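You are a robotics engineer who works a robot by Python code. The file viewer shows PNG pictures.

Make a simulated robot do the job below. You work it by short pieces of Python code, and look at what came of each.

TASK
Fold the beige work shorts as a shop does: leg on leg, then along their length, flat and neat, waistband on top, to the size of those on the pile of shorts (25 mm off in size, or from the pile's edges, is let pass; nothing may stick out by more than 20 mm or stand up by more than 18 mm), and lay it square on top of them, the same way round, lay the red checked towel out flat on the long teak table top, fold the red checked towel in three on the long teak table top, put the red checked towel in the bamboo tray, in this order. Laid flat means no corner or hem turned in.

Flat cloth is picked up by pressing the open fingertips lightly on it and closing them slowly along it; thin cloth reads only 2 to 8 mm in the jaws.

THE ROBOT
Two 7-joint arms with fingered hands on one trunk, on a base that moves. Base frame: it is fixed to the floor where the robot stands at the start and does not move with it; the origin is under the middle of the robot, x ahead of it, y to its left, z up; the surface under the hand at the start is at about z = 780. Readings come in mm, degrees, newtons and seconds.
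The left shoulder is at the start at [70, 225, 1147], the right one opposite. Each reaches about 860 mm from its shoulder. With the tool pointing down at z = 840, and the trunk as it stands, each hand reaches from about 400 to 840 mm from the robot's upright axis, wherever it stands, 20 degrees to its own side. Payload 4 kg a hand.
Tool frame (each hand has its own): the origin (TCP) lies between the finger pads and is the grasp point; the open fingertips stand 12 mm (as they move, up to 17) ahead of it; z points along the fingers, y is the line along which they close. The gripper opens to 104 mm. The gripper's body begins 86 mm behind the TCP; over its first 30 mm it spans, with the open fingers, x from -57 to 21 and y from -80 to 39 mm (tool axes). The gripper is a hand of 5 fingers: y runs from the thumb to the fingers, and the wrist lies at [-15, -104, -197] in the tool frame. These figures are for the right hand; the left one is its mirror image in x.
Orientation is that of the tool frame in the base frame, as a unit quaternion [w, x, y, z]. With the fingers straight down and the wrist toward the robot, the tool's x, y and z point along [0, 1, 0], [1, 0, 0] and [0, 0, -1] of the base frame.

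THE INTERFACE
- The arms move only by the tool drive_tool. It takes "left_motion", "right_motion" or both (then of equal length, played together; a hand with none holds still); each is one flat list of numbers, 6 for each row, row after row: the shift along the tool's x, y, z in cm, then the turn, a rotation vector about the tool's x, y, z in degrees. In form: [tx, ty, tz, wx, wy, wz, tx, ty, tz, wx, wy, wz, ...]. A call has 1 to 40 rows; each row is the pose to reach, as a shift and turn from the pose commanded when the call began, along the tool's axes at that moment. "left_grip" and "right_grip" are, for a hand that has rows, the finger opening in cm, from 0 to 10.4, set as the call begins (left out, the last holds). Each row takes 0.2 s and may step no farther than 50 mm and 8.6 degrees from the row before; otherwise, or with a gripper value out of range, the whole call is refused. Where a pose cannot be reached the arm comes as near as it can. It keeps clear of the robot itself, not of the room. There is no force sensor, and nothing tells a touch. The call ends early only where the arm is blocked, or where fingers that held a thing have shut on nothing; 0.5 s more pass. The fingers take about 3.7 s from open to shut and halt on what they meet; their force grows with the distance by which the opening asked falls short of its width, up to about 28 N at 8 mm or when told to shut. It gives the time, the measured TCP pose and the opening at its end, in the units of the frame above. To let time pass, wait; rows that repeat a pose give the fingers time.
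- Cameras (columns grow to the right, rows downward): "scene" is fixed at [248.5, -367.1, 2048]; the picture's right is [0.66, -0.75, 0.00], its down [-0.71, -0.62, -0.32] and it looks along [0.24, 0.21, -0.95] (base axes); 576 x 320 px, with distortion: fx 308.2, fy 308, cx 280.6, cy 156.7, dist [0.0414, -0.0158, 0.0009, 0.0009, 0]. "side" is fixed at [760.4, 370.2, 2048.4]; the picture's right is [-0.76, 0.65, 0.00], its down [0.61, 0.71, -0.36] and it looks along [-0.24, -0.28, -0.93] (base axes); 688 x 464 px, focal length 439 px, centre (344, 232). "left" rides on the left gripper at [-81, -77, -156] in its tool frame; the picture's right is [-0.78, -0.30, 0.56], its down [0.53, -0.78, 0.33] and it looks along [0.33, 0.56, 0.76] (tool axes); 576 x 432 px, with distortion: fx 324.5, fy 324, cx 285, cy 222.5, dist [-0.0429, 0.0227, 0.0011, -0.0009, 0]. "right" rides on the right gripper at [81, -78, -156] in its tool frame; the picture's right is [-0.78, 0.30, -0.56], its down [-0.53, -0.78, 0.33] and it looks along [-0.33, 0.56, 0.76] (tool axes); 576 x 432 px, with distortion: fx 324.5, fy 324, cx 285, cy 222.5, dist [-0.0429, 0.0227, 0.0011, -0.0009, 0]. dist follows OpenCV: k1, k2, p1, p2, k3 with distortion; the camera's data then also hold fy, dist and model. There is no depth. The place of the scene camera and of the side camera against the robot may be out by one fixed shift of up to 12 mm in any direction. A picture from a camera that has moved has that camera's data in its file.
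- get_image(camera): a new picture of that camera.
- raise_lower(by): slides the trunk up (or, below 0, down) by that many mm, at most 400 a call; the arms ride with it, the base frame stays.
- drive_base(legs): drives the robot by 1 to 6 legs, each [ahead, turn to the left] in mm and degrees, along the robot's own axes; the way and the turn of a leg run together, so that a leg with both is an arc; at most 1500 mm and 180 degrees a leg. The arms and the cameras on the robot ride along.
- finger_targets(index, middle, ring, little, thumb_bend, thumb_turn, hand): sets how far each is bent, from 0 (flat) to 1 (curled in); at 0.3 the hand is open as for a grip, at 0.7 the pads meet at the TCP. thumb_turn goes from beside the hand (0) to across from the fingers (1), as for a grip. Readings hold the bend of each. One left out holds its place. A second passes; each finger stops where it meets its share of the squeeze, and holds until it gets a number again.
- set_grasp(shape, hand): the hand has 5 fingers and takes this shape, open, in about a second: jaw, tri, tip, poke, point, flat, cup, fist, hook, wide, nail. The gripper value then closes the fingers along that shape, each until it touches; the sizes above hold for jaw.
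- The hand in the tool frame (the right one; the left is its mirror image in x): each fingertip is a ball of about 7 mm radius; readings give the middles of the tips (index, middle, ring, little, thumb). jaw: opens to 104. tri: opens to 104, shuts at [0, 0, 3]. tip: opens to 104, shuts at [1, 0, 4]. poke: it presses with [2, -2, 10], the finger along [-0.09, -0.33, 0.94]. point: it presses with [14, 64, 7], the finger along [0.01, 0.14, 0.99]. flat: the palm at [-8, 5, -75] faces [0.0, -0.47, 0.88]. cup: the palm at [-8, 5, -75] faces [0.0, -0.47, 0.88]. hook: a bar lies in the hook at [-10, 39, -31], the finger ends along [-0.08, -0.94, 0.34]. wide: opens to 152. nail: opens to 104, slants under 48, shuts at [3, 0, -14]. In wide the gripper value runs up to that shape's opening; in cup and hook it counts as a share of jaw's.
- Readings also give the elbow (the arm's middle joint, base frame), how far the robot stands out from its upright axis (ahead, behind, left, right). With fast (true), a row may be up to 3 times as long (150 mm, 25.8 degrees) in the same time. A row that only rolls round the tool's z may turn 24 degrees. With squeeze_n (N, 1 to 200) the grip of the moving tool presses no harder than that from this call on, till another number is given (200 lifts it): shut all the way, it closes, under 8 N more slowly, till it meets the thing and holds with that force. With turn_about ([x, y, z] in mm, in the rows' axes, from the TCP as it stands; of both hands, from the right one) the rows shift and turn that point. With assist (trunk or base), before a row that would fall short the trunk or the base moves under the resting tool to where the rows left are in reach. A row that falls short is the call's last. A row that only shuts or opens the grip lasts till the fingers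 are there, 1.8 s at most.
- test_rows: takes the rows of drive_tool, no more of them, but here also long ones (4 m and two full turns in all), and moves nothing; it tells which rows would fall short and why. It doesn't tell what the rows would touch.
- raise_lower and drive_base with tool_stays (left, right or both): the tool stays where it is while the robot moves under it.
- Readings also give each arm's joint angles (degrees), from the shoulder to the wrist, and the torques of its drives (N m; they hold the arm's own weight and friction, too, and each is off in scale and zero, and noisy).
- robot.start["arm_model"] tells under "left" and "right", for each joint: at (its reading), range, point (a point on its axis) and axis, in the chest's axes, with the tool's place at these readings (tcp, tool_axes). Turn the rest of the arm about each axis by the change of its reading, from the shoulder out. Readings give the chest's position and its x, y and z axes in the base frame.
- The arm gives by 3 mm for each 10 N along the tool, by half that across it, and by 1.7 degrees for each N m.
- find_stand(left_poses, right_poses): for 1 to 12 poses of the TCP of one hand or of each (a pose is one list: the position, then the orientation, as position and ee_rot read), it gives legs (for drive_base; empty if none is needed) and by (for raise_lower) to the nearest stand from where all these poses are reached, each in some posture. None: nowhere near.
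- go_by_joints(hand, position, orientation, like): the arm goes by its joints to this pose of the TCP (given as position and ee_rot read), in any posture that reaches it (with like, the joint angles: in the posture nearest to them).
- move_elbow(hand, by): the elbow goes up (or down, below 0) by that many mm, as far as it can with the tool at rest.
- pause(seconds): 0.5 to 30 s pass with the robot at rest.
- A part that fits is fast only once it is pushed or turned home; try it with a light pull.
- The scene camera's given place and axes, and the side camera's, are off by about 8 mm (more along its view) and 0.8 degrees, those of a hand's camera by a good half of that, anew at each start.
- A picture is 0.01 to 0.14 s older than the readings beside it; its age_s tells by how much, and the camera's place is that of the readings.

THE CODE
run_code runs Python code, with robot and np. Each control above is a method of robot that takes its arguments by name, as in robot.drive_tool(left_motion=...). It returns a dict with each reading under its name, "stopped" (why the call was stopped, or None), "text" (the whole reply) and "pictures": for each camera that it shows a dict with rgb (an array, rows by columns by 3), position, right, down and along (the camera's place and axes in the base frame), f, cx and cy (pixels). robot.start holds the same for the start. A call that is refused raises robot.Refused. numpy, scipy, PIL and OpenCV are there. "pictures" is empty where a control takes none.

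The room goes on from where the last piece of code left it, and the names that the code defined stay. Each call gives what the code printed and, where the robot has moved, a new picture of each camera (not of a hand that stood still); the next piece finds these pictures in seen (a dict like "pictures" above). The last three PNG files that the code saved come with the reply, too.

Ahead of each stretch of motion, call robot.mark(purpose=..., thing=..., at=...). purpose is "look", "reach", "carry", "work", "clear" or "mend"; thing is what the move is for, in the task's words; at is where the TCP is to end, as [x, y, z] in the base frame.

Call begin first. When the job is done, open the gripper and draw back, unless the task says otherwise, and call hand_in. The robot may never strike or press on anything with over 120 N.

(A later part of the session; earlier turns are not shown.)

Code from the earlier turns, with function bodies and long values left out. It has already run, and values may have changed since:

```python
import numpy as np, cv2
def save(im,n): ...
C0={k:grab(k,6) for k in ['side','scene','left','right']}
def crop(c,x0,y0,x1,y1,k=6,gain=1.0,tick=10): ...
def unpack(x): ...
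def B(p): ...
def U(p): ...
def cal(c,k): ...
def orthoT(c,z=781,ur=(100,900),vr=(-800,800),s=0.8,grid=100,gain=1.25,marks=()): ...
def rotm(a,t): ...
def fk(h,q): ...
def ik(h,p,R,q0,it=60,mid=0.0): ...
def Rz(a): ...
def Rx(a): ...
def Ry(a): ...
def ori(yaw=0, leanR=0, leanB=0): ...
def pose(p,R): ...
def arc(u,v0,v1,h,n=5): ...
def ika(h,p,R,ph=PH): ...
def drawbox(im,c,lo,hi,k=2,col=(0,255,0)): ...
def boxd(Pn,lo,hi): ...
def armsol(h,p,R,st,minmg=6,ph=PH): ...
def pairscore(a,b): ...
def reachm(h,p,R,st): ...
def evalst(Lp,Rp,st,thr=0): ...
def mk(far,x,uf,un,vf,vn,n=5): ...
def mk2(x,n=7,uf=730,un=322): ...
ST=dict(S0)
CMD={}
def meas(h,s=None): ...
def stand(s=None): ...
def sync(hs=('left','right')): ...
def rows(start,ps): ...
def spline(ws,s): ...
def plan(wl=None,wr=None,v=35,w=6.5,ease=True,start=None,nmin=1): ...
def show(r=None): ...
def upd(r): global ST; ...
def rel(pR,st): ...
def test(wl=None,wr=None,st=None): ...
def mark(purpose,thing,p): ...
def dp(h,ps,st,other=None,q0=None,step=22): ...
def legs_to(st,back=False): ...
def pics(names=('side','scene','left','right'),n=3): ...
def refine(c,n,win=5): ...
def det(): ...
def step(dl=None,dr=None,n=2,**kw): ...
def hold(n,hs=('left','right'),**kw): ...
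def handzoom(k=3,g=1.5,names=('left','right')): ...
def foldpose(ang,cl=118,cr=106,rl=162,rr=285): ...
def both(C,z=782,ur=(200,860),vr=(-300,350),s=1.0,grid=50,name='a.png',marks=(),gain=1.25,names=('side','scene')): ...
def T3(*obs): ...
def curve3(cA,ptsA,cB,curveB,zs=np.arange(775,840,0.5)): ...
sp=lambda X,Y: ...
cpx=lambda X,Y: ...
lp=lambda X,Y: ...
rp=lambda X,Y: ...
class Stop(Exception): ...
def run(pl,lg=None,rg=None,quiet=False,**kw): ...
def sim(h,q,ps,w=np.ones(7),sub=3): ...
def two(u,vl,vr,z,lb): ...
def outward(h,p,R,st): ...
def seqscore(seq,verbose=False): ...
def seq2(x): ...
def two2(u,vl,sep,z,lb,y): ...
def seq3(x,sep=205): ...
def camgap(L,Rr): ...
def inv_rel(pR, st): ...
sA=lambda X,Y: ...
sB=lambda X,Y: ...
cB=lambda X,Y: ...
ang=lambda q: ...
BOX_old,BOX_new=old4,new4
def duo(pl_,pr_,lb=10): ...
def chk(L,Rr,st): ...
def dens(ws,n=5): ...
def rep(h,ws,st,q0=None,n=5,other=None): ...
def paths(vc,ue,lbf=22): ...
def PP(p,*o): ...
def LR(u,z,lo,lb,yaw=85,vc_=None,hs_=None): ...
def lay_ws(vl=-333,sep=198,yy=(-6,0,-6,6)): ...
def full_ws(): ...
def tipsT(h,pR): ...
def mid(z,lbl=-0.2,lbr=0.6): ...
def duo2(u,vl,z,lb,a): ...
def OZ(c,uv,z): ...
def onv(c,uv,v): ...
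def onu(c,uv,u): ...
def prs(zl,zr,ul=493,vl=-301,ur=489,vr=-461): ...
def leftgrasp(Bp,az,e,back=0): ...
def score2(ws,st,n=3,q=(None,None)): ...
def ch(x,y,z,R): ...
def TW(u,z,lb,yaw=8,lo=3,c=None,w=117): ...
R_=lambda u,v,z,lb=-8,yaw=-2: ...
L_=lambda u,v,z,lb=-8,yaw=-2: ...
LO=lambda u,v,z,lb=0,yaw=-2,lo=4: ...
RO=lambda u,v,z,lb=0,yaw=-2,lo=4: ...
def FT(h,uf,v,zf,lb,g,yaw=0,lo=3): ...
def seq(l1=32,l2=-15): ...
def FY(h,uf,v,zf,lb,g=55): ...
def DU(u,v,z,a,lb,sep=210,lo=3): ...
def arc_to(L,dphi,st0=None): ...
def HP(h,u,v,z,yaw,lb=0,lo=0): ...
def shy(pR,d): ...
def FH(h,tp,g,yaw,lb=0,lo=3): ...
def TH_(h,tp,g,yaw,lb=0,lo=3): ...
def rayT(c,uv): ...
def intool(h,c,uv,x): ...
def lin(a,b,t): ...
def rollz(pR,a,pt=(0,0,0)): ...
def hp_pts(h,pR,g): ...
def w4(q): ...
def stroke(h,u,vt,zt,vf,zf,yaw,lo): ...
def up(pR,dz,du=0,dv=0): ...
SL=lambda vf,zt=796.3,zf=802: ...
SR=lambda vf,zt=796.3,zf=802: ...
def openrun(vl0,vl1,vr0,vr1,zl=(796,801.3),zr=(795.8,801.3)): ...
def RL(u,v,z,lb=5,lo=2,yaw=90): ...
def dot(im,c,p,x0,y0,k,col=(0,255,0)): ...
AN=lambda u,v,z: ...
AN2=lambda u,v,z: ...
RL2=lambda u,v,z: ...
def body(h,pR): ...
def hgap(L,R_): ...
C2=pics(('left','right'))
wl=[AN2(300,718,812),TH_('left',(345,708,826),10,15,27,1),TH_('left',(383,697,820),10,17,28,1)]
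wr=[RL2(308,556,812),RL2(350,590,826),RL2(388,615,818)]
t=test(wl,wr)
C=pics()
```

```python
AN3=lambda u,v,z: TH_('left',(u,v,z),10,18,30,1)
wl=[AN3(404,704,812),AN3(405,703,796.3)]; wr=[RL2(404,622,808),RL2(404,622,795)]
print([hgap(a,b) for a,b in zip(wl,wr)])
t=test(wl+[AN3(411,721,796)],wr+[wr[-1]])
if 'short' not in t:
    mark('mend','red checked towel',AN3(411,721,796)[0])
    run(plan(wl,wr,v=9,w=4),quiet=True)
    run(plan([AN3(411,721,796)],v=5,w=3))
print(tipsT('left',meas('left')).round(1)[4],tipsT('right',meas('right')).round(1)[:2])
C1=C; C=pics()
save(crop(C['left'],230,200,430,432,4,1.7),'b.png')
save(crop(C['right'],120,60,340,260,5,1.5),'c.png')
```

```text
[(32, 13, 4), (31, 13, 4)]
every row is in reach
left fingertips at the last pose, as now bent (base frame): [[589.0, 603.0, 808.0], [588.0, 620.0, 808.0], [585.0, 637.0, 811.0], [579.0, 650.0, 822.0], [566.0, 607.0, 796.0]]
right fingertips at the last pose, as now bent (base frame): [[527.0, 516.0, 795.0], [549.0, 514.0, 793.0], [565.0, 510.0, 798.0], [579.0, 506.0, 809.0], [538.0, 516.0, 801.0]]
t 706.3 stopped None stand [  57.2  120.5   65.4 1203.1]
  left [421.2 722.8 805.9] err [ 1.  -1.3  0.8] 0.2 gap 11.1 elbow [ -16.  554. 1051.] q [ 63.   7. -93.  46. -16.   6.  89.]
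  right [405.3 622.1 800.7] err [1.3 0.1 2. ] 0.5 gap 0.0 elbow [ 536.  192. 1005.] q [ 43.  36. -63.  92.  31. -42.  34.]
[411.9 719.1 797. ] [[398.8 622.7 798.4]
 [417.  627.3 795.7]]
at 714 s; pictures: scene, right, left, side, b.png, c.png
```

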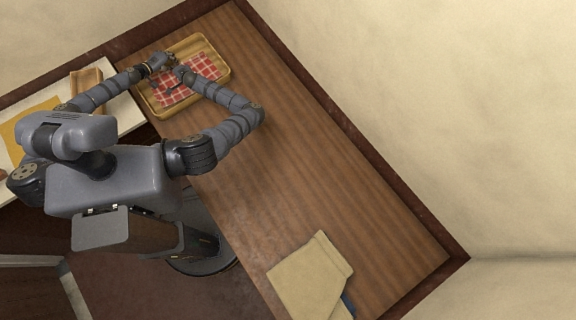

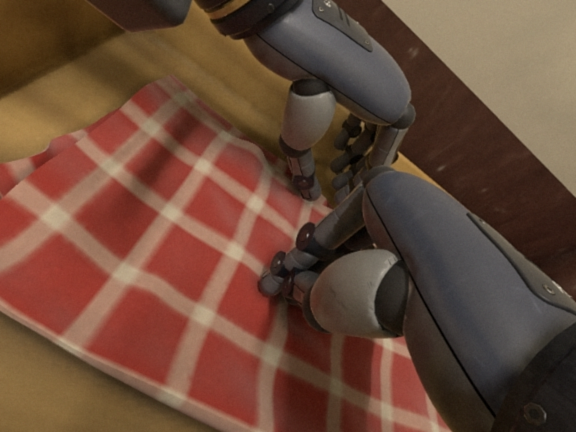

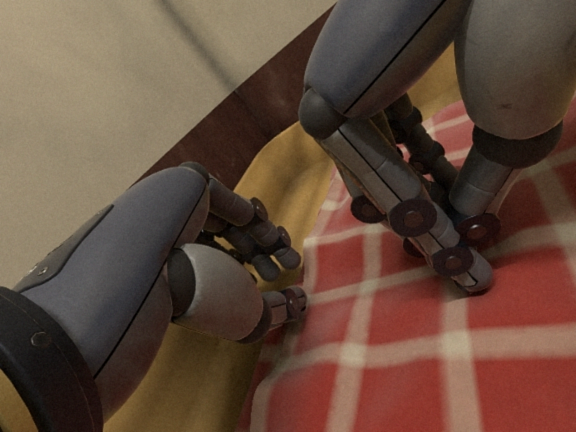

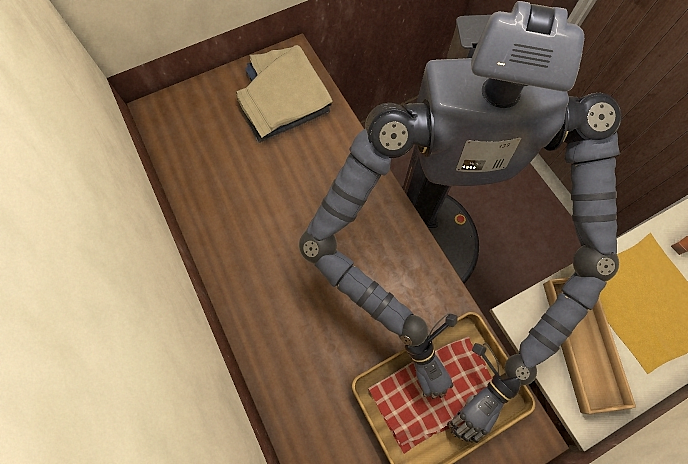

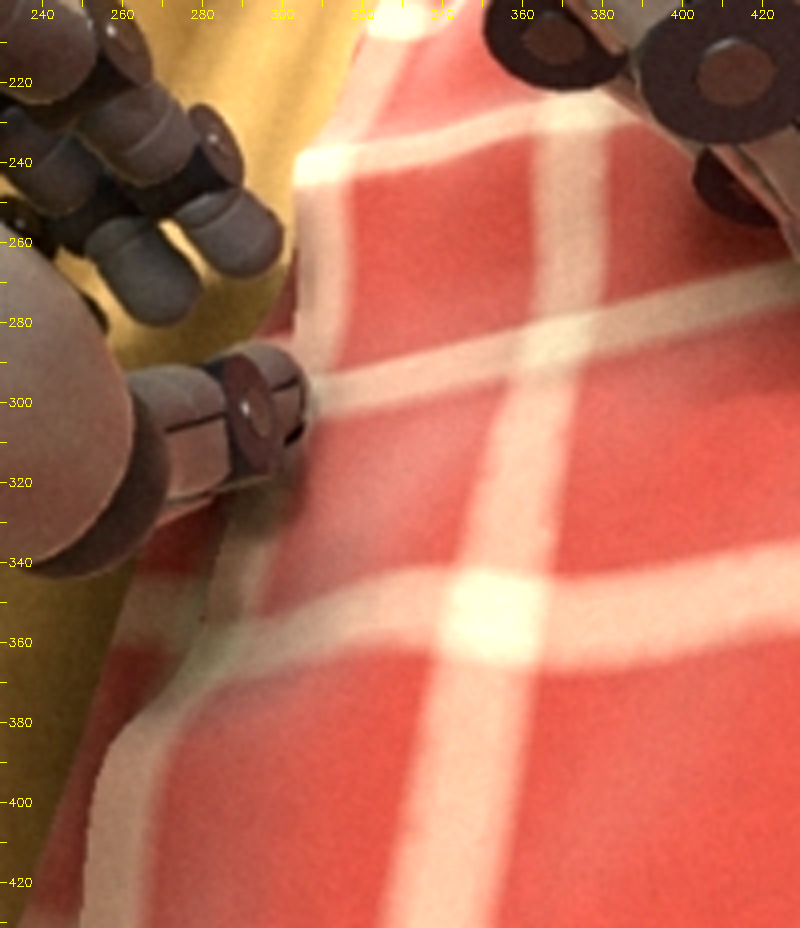

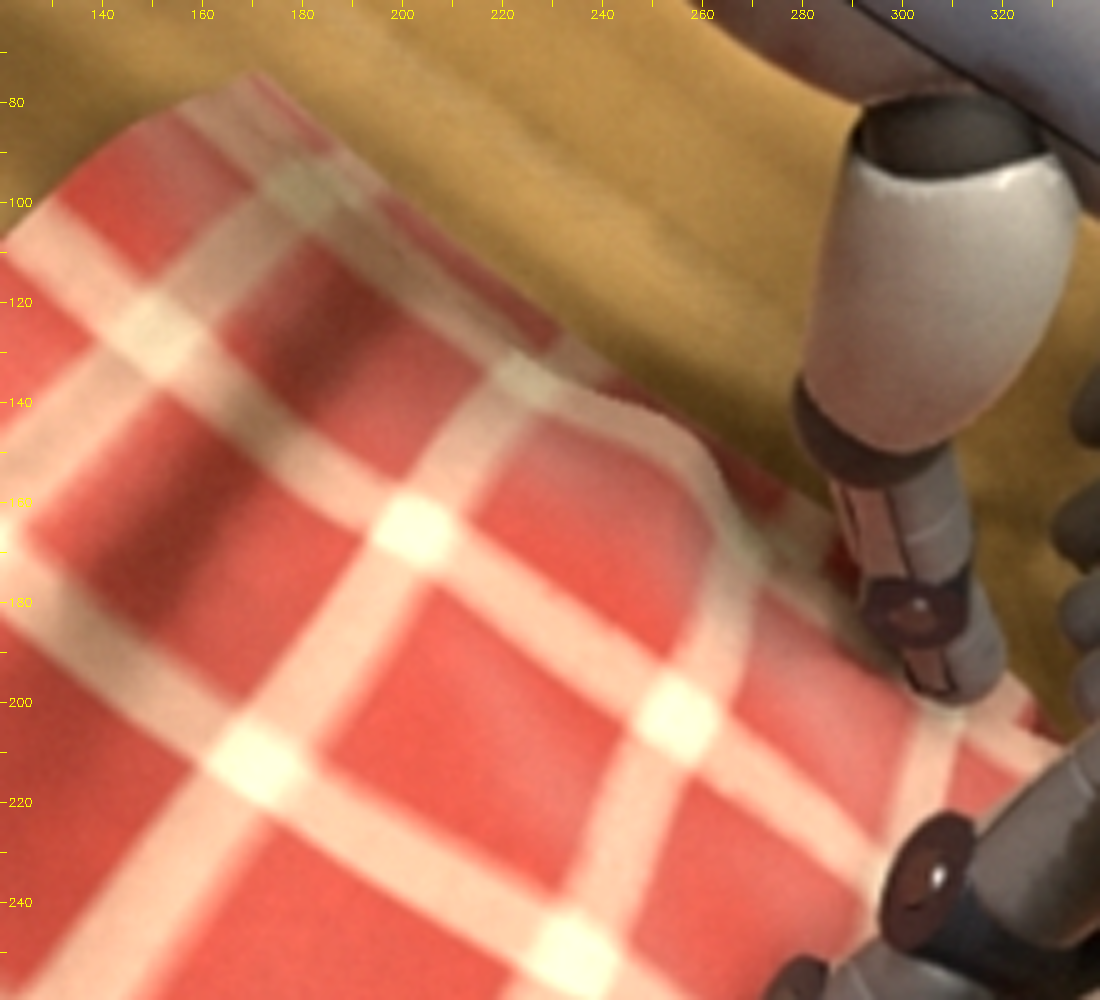

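```python
wl=[AN3(408,718,815),HP('left',350,705,860,16,26,0),HP('left',290,690,890,14,22,0)]
wr=[RL2(408,622,815),HP('right',475,635,850,90,11,2),HP('right',545,655,872,90,12,-2)]
t=test(wl,wr)
if 'short' not in t:
    mark('clear','red checked towel',wr[-1][0])
    run(plan(wl,wr,v=25,w=5),rg=20)
C1=C; C=pics()
save(crop(C['left'],230,40,576,400,3,1.6),'b.png')
save(crop(C['right'],0,60,400,432,3,1.3),'c.png')
both(C,z=795,ur=(180,680),vr=(420,820),s=1.5,name='a.png')
```

```text
every row is in reach
left fingertips at the last pose, as now bent (base frame): [[454.0, 599.0, 891.0], [454.0, 616.0, 891.0], [452.0, 633.0, 895.0], [450.0, 647.0, 907.0], [431.0, 605.0, 882.0]]
right fingertips at the last pose, as now bent (base frame): [[675.0, 514.0, 868.0], [694.0, 513.0, 868.0], [708.0, 505.0, 872.0], [721.0, 501.0, 885.0], [684.0, 520.0, 875.0]]
t 718.4 stopped None stand [  57.8  121.6   65.4 1203.6]
  left [290.5 690.8 890. ] err [ 0.5  0.8 -0. ] 0.5 gap 8.2 elbow [-139.  608. 1194.] q [  90.   31. -122.   89.   -2.   -6.   97.]
  right [545.2 655.3 872.3] err [0.2 0.3 0.3] 0.3 gap 17.8 elbow [ 572.  203. 1068.] q [ 56.  42. -64.  79.  55. -39.  11.]
at 718 s; pictures: scene, right, left, side, b.png, c.png, a.png
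```

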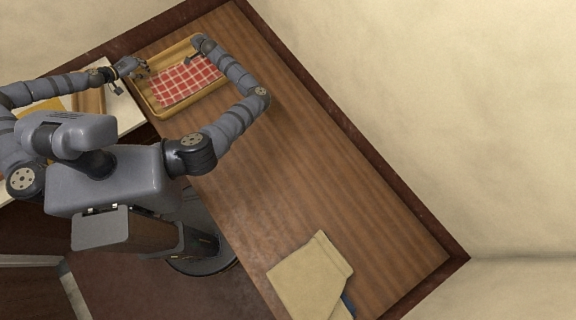

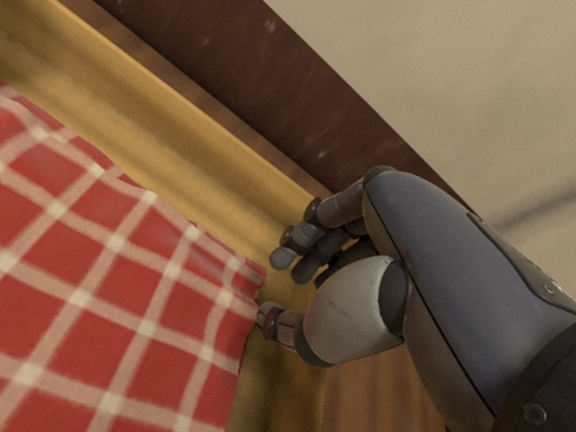

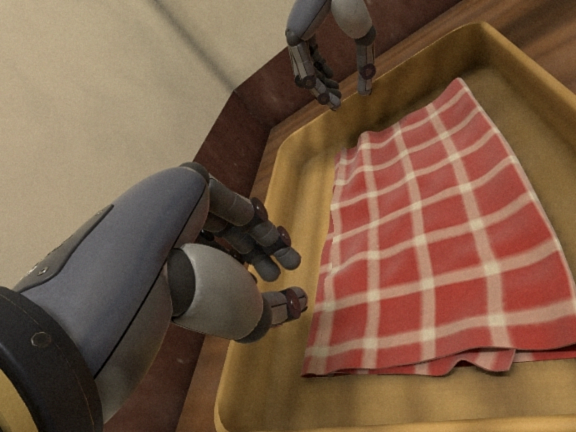

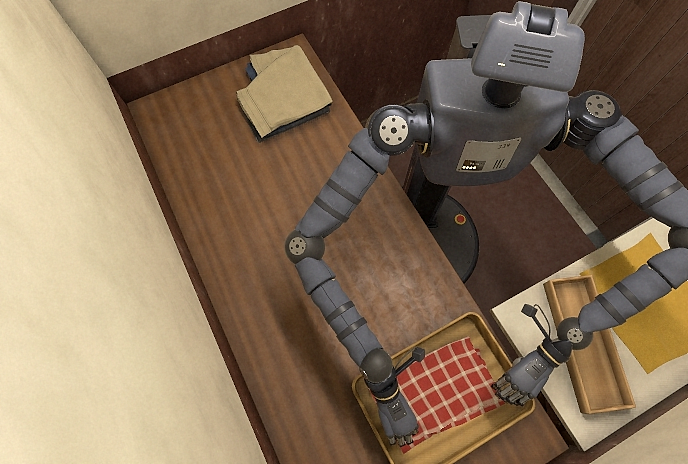

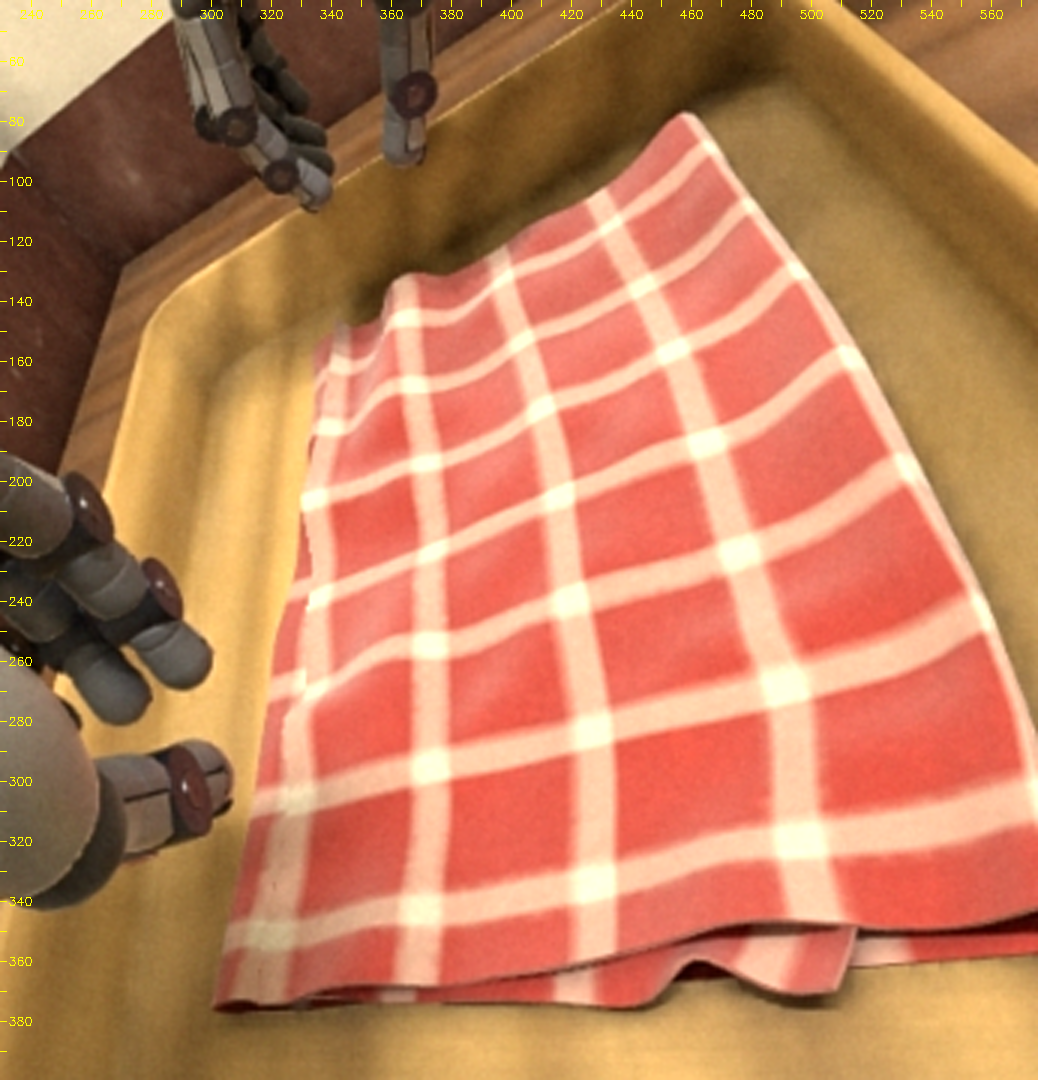

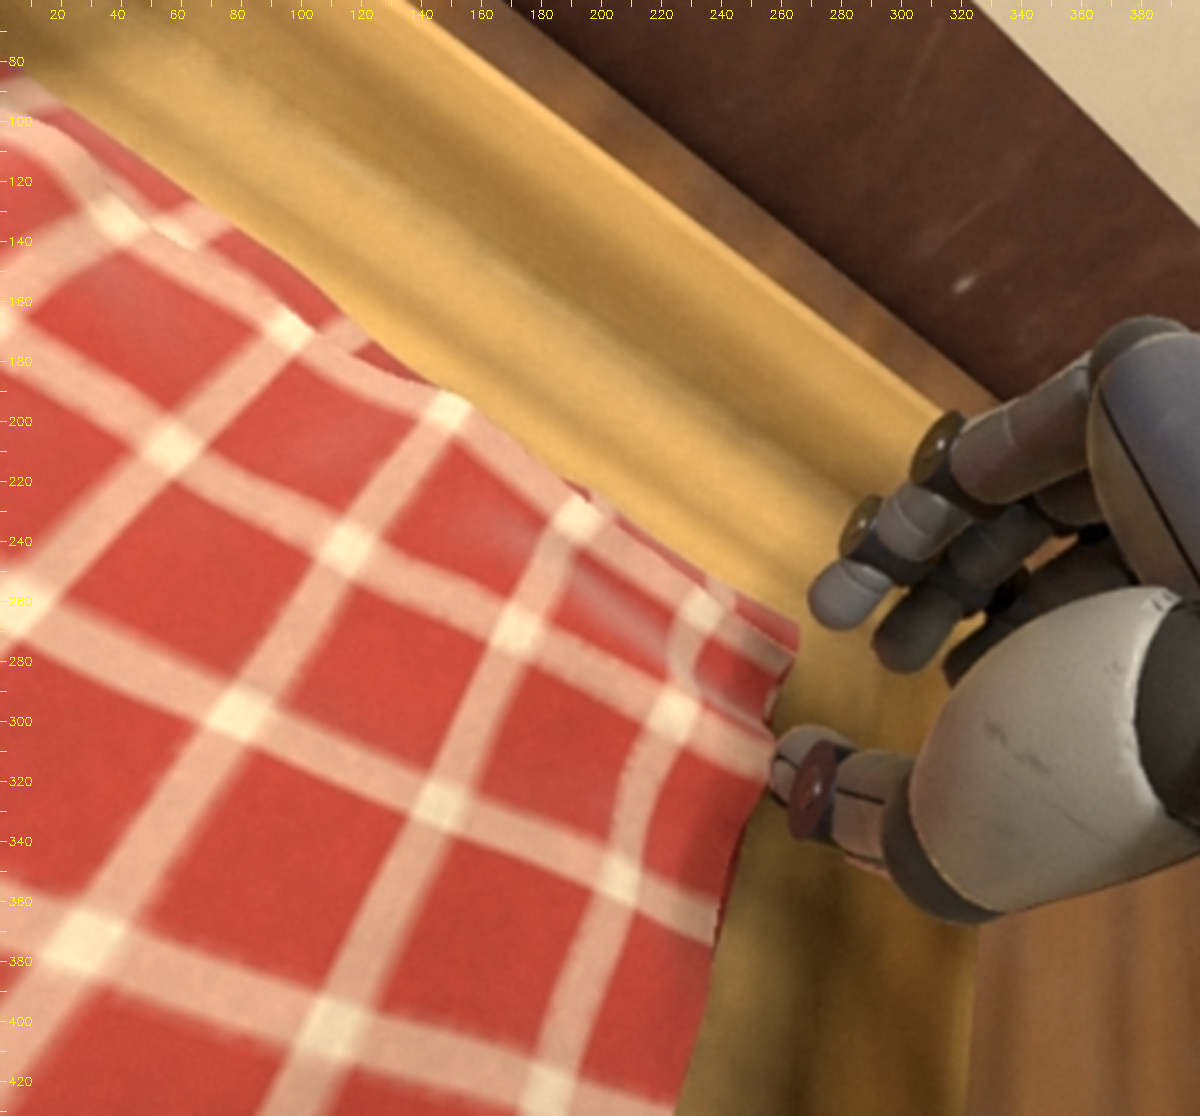

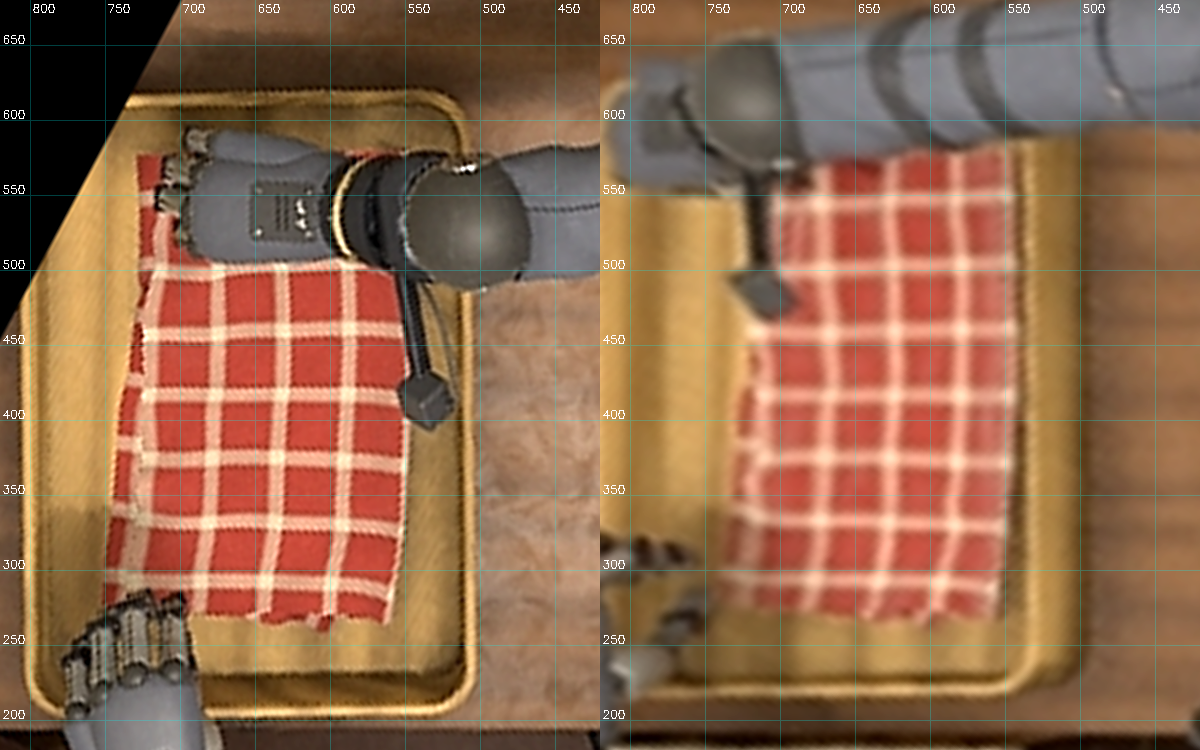

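```python
for nm,a,b in [('2-7',(364,146),(225,299)),('2-6',(366,168),(171,271)),('2-5',(371,194),(115,241)),('1-7',(343,162),(234,263)),('1-5',(334,206),(150,196)),('3-7',(398,131),(207,353)),('3-5',(410,176),(78,299)),('4-7',(434,114),(182,423)),('4-5',(454,156),(28,374)),('1-3',(332,271),(40,133))]:
    print(nm,end=' '); T3((C['left'],a),(C['right'],b))
both(C,z=878,ur=(-250,250),vr=(480,950),s=1.2,name='a.png',marks=())
save(crop(C['side'],480,200,688,464,4,1.0),'b.png')
print(BOX_old,BOX_new)
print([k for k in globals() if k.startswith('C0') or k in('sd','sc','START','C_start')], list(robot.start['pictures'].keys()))
```

```text
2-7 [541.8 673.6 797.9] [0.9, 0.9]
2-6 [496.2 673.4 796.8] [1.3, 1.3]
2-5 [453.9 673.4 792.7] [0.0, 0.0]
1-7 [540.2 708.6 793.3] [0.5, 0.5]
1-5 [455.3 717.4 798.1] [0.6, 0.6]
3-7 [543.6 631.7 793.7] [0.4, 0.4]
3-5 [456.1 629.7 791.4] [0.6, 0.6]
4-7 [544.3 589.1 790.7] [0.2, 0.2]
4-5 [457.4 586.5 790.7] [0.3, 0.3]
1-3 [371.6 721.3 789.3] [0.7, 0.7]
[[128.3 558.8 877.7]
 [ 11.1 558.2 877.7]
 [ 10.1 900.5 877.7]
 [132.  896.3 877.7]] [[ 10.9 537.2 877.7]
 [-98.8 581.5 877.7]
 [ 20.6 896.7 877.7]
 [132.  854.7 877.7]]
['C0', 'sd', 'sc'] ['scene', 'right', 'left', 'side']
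at 718 s; pictures: a.png, b.png
```

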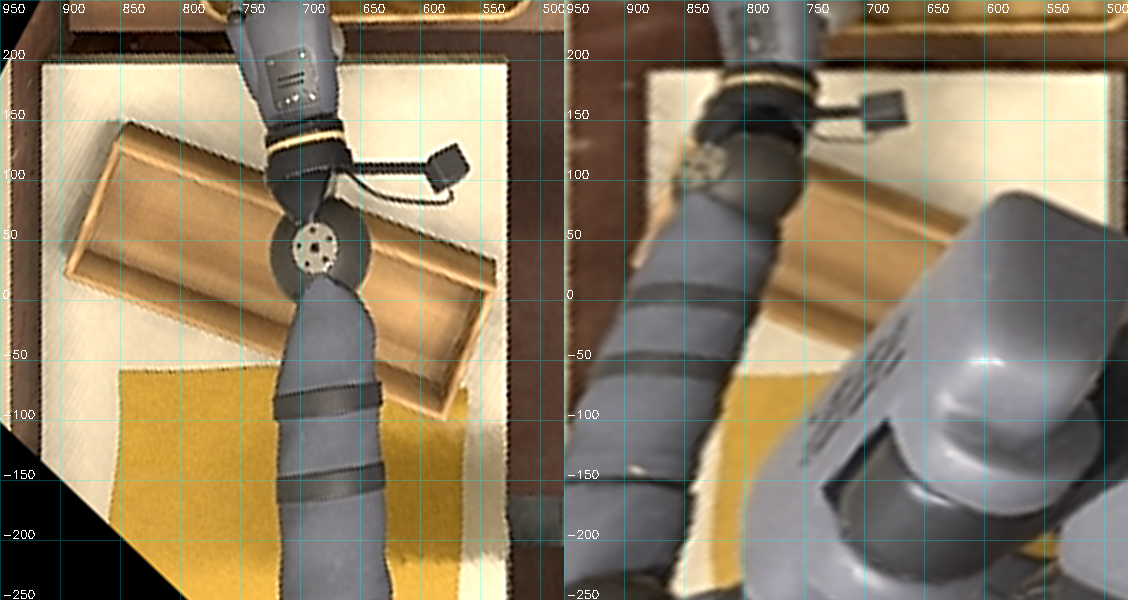

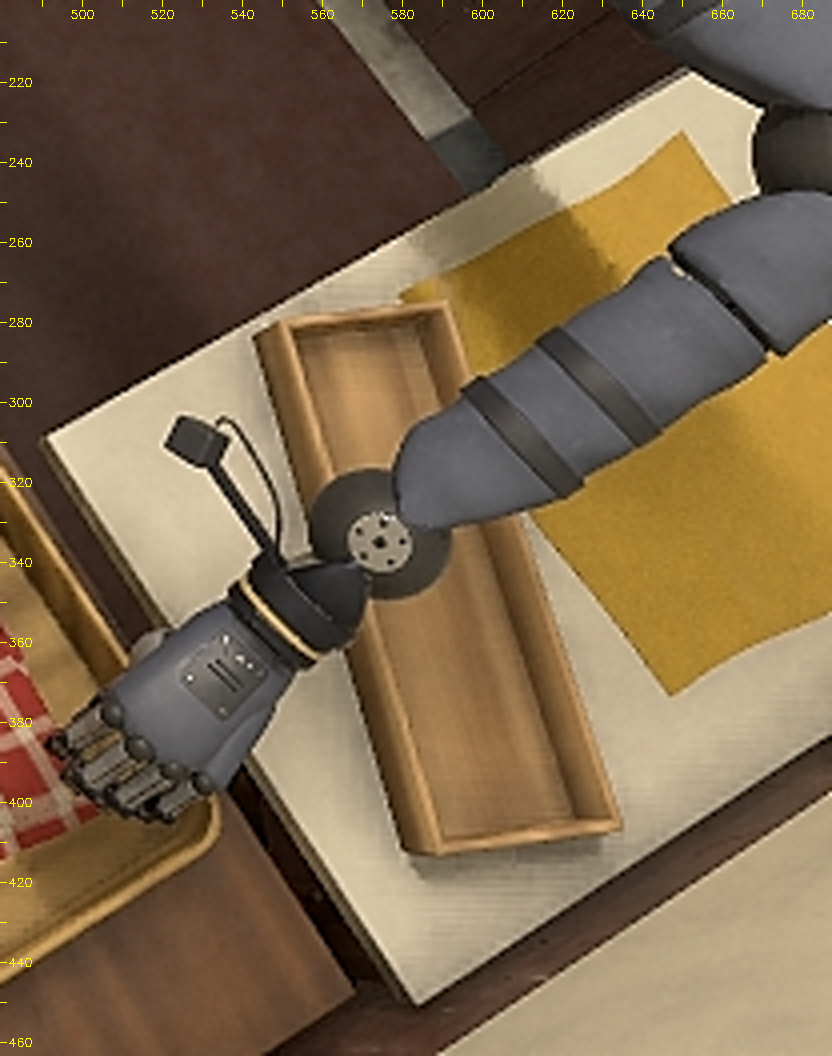

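```python
print(type(C0), C0.keys() if isinstance(C0,dict) else '')
S0=robot.start['pictures']
c0={k:cal(dict(S0[k]),k) for k in ('side','scene')}
ims=[orthoT(c0['side'],z=840,ur=(-400,250),vr=(480,950),s=1.2,grid=50,marks=(),gain=1.0),orthoT(C['side'],z=840,ur=(-400,250),vr=(480,950),s=1.2,grid=50,marks=(),gain=1.0)]
save(np.hstack(ims),'a.png')
ims=[orthoT(c0['side'],z=832,ur=(180,680),vr=(460,840),s=1.4,grid=50,marks=(),gain=1.1),orthoT(C['side'],z=832,ur=(180,680),vr=(460,840),s=1.4,grid=50,marks=(),gain=1.1)]
save(np.hstack(ims),'b.png')
```

```text
<class 'dict'> dict_keys(['side', 'scene', 'left', 'right'])
at 718 s; pictures: a.png, b.png
```

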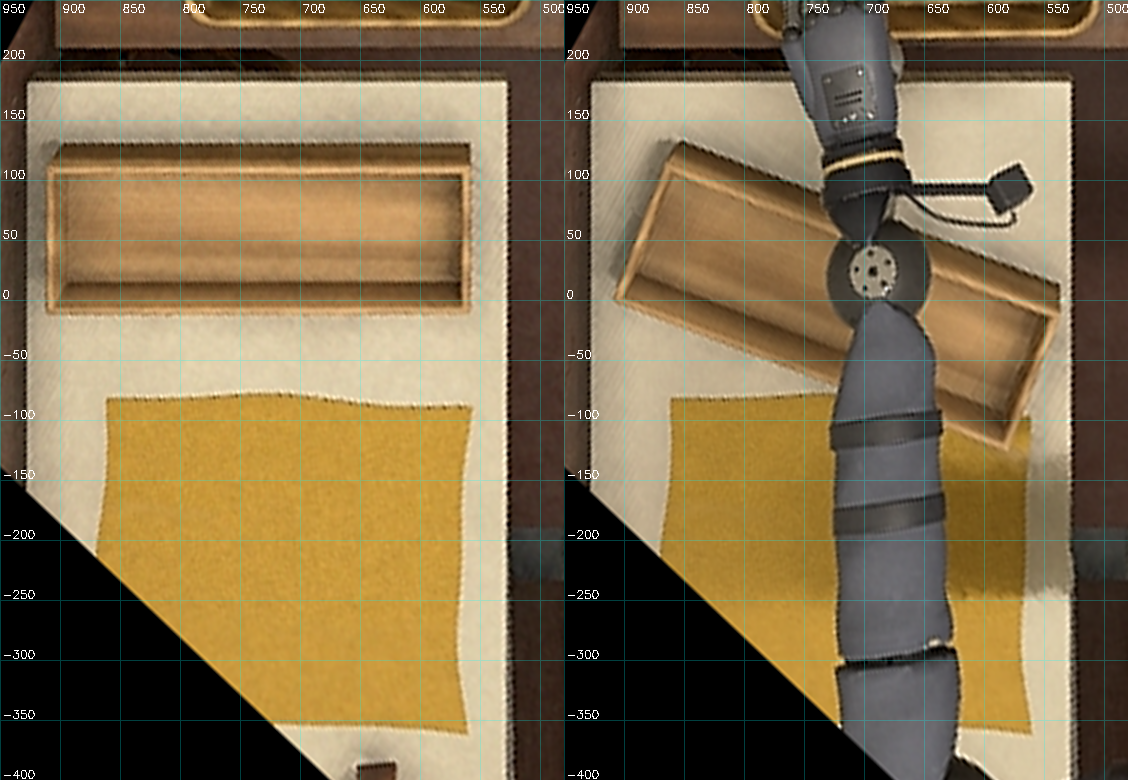

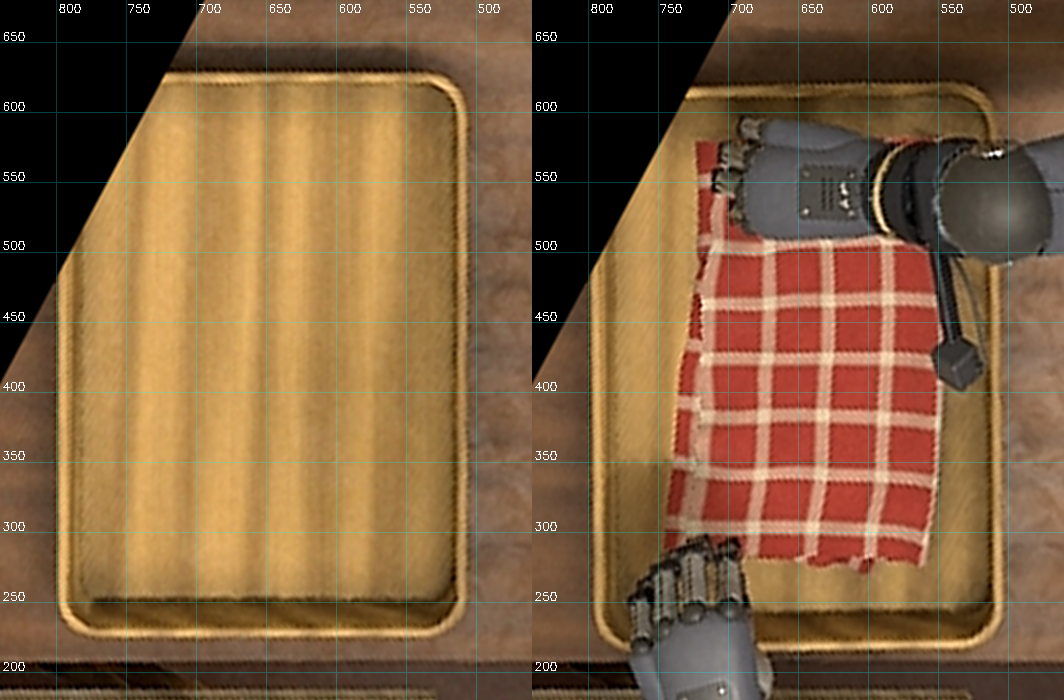

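```python
ctr0=BOX_old[:,:2].mean(0); ctr1=BOX_new[:,:2].mean(0)
def rigid(A,Bb):
    a=A-A.mean(0); b=Bb-Bb.mean(0); ang=np.arctan2((a[:,0]*b[:,1]-a[:,1]*b[:,0]).sum(),(a*b).sum()); R2=np.array([[np.cos(ang),-np.sin(ang)],[np.sin(ang),np.cos(ang)]])
    t_=Bb.mean(0)-R2@A.mean(0); return np.degrees(ang),np.linalg.solve(np.eye(2)-R2,t_)
ang,cor=rigid(BOX_new[:,:2],BOX_old[:,:2]); print(ang,cor)
ax=(BOX_new[2,:2]+BOX_new[3,:2]-BOX_new[0,:2]-BOX_new[1,:2]); ax/=np.linalg.norm(ax); y0=np.degrees(np.arctan2(ax[1],ax[0])); e0=(BOX_new[0,:2]+BOX_new[1,:2])/2+3*ax; print(y0,e0)
def BP(f,z=866,lb=0,lo=0,e=None,yaw=None):
    e=e0 if e is None else e; a=np.radians(ang*f); R2=np.array([[np.cos(a),-np.sin(a)],[np.sin(a),np.cos(a)]]); p=cor+R2@(e-cor)
    return HP('left',p[0],p[1],z,(y0 if yaw is None else yaw)+ang*f,lb,lo)
park=HP('right',520,430,980,80,10,5)
for zt in (1204,1260,1300,1340,1380):
    st=stand().copy(); st[3]=zt
    for lb,lo in [(0,0),(-8,0),(0,8),(-8,8)]:
        ws=[BP(0,930,lb,lo),BP(0,866,lb,lo),BP(.5,866,lb,lo),BP(1,866,lb,lo),BP(1,930,lb,lo)]
        print(zt,lb,lo,score2([(w,park) for w in ws],st),end=' | ')
    print()
print(ST['trunk travel left (down, up)'])
```

```text
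20.580174072182928 [ 13.2 872.2]
69.17775591183343 [-42.9 562.2]
1204 0 0 (-99, 45, -32) | 1204 -8 0 (-99, 45, -10) | 1204 0 8 (-99, 45, -23) | 1204 -8 8 (-99, 45, -3) | 
1260 0 0 (-99, 54, -6) | 1260 -8 0 (-99, 54, 11) | 1260 0 8 (-99, 54, 3) | 1260 -8 8 (13, 54, 19) | 
1300 0 0 (13, 63, 19) | 1300 -8 0 (22, 63, 33) | 1300 0 8 (19, 63, 28) | 1300 -8 8 (26, 63, 40) | 
1340 0 0 (30, 75, 47) | 1340 -8 0 (37, 75, 58) | 1340 0 8 (36, 75, 56) | 1340 -8 8 (42, 75, 66) | 
1380 0 0 (49, 90, 78) | 1380 -8 0 (55, 90, 86) | 1380 0 8 (54, 90, 86) | 1380 -8 8 (59, 90, 94) | 
[-699.0, 241.0]
at 718 s; pictures: none, as the robot has not moved
```

```python
mark('mend','wooden box',BP(0,915,-3,3)[0])
upd(robot.raise_lower(by=150)); sync()
park=HP('right',500,420,1010,80,10,5)
wl=[HP('left',120,635,1000,42,9,2),BP(0,915,-3,3)]
wr=[HP('right',525,540,1018,85,11,2),park]
print(stand(),score2([(CMD['left'],CMD['right'])]+list(zip(wl,wr)),stand(),n=5))
t=test(wl+[BP(0,866,-3,3),BP(1,866,-3,3)],wr+[park,park])
if 'short' not in t:
    run(plan(wl,wr,v=38,w=7),lg=44,rg=40)
C1=C; C=pics()
im=crop(C['left'],130,100,530,432,3,1.3)
for p in BOX_new[:2]: dot(im,C['left'],p,130,100,3)
dot(im,C['left'],(e0[0],e0[1],878),130,100,3,(255,0,0))
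save(im,'b.png')
both(C,z=795,ur=(180,680),vr=(420,820),s=1.5,name='a.png')
```

```text
[  58.   122.    65.4 1353.4] (45, 58, 73)
every row is in reach
left fingertips at the last pose, as now bent (base frame): [[204.0, 542.0, 864.0], [188.0, 546.0, 863.0], [171.0, 550.0, 866.0], [158.0, 556.0, 877.0], [193.0, 519.0, 865.0]]
right fingertips at the last pose, as now bent (base frame): [[584.0, 312.0, 1010.0], [600.0, 305.0, 1009.0], [615.0, 299.0, 1012.0], [631.0, 293.0, 1023.0], [576.0, 278.0, 1005.0]]
t 723.6 stopped None stand [  57.7  121.5   65.4 1353.4]
  left [-44.4 563.2 916.2] err [-1.5  1.   1.2] 0.2 gap 40.7 elbow [-353.  505. 1300.] q [  69.   72. -124.  129.    3.  -53.  103.]
  right [ 499.9  418.7 1011. ] err [-0.1 -1.3  1. ] 0.2 gap 38.2 elbow [ 601.   -1. 1283.] q [ 24.  78. -54. 125.  28. -34.  56.]
at 724 s; pictures: scene, right, left, side, b.png, a.png
```

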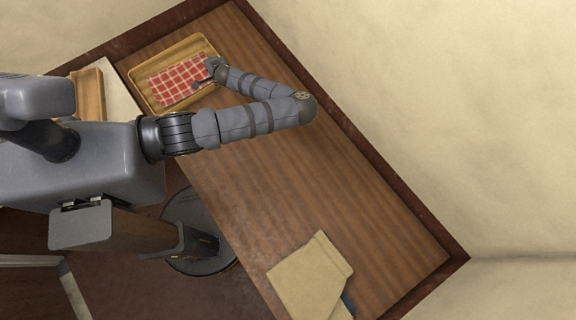

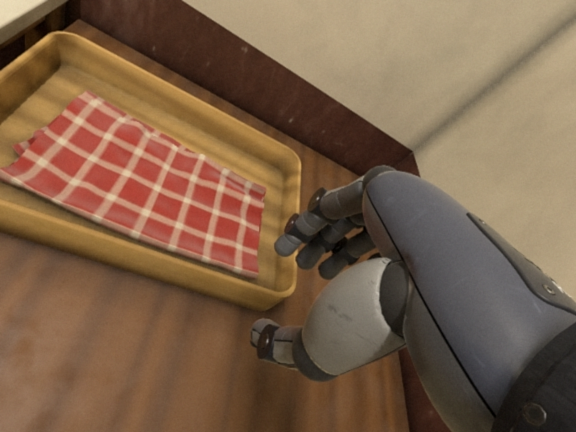

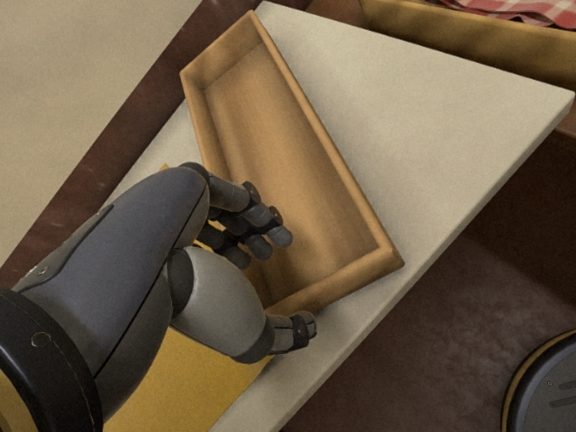

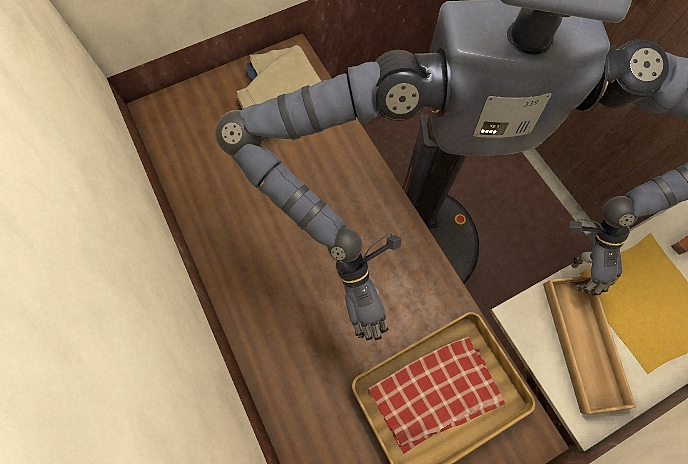

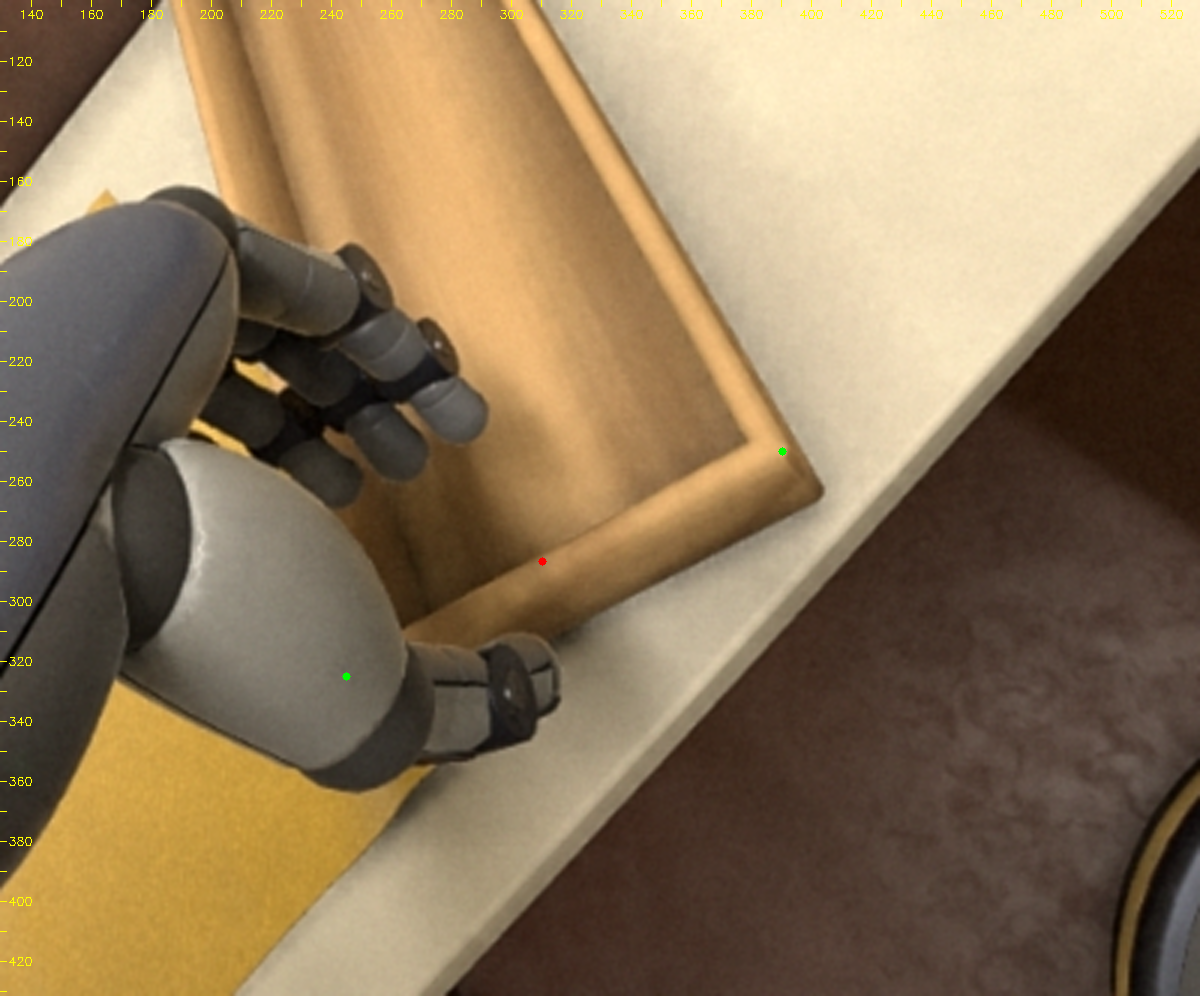

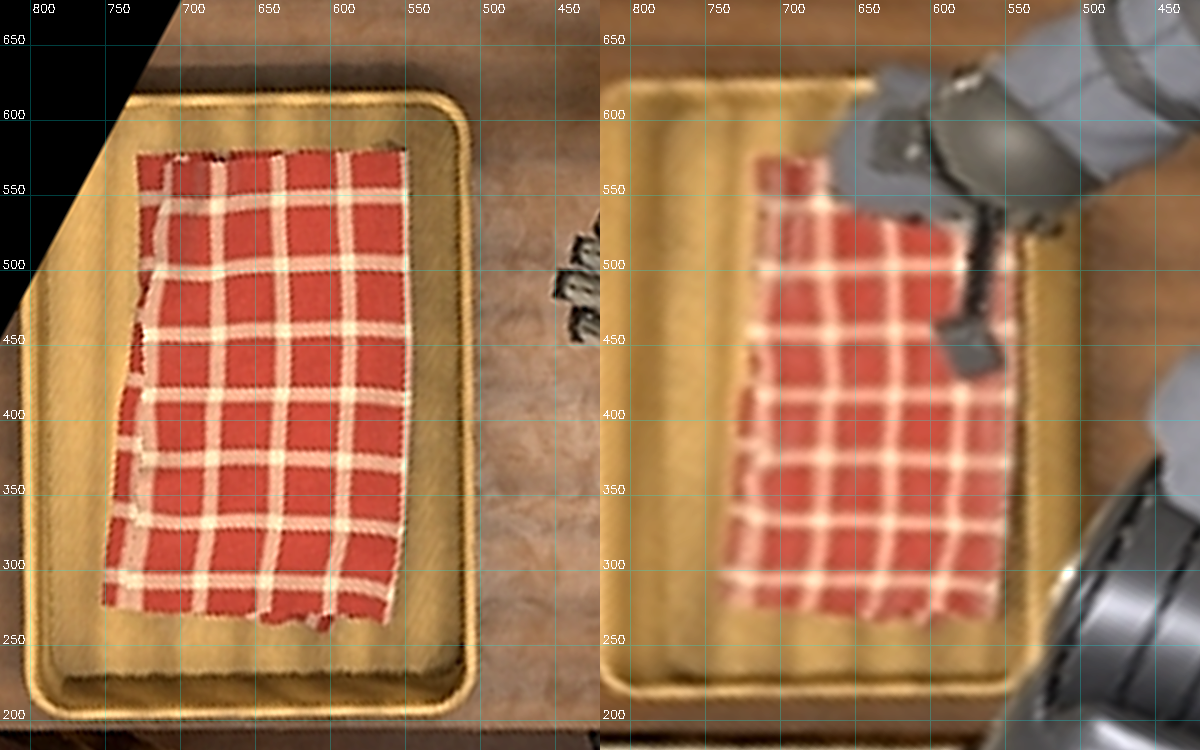

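```python
e1=e0+15*np.array([np.sin(np.radians(y0)),-np.cos(np.radians(y0))])
G=lambda f,z=868: BP(f,z,-2,1,e=e1)
t=test([G(0,895),G(0),G(.5),G(1)])
if 'short' not in t:
    mark('mend','wooden box',G(0)[0])
    run(plan([G(0,895),G(0)],v=14,w=4),lg=30,quiet=True)
    hold(5,('left',),lg=0,squeeze_n=16)
    print(ST['left_finger_gap'])
    mark('mend','wooden box',G(1)[0])
    run(plan([G(.25),G(.5),G(.75),G(1)],v=14,w=3))
C1=C; C=pics()
ims=[orthoT(c0['side'],z=878,ur=(-200,250),vr=(480,950),s=1.2,grid=50,marks=(),gain=1.0),orthoT(C['side'],z=878,ur=(-200,250),vr=(480,950),s=1.2,grid=50,marks=(),gain=1.0)]
save(np.hstack(ims),'a.png')
```

```text
every row is in reach
left fingertips at the last pose, as now bent (base frame): [[223.0, 555.0, 865.0], [206.0, 559.0, 865.0], [190.0, 564.0, 867.0], [177.0, 570.0, 880.0], [203.0, 499.0, 868.0]]
t 728.0 stopped None stand [  57.8  121.7   65.4 1353.8]
  left [-30.3 557.9 869.8] err [-1.4  1.1  1.8] 0.4 gap 2.3 elbow [-317.  528. 1267.] q [  63.   62. -124.  122.   -3.  -57.  110.]
  right [ 500.1  419.1 1010.9] err [ 0.1 -0.9  0.9] 0.2 gap 38.2 elbow [ 601.   -1. 1283.] q [ 24.  78. -54. 125.  28. -34.  56.]
2.3
t 730.5 stopped None stand [  58.2  121.6   65.4 1353.9]
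  left [ 83.  562.7 869.2] err [-1.7  0.5  1.2] 0.3 gap 2.3 elbow [-195.  565. 1208.] q [  59.   38. -112.  113.   15.  -82.  123.]
  right [ 500.4  419.1 1010.7] err [ 0.4 -0.9  0.7] 0.2 gap 38.2 elbow [ 601.   -1. 1283.] q [ 24.  78. -54. 125.  28. -34.  56.]
at 730 s; pictures: scene, left, side, a.png
```

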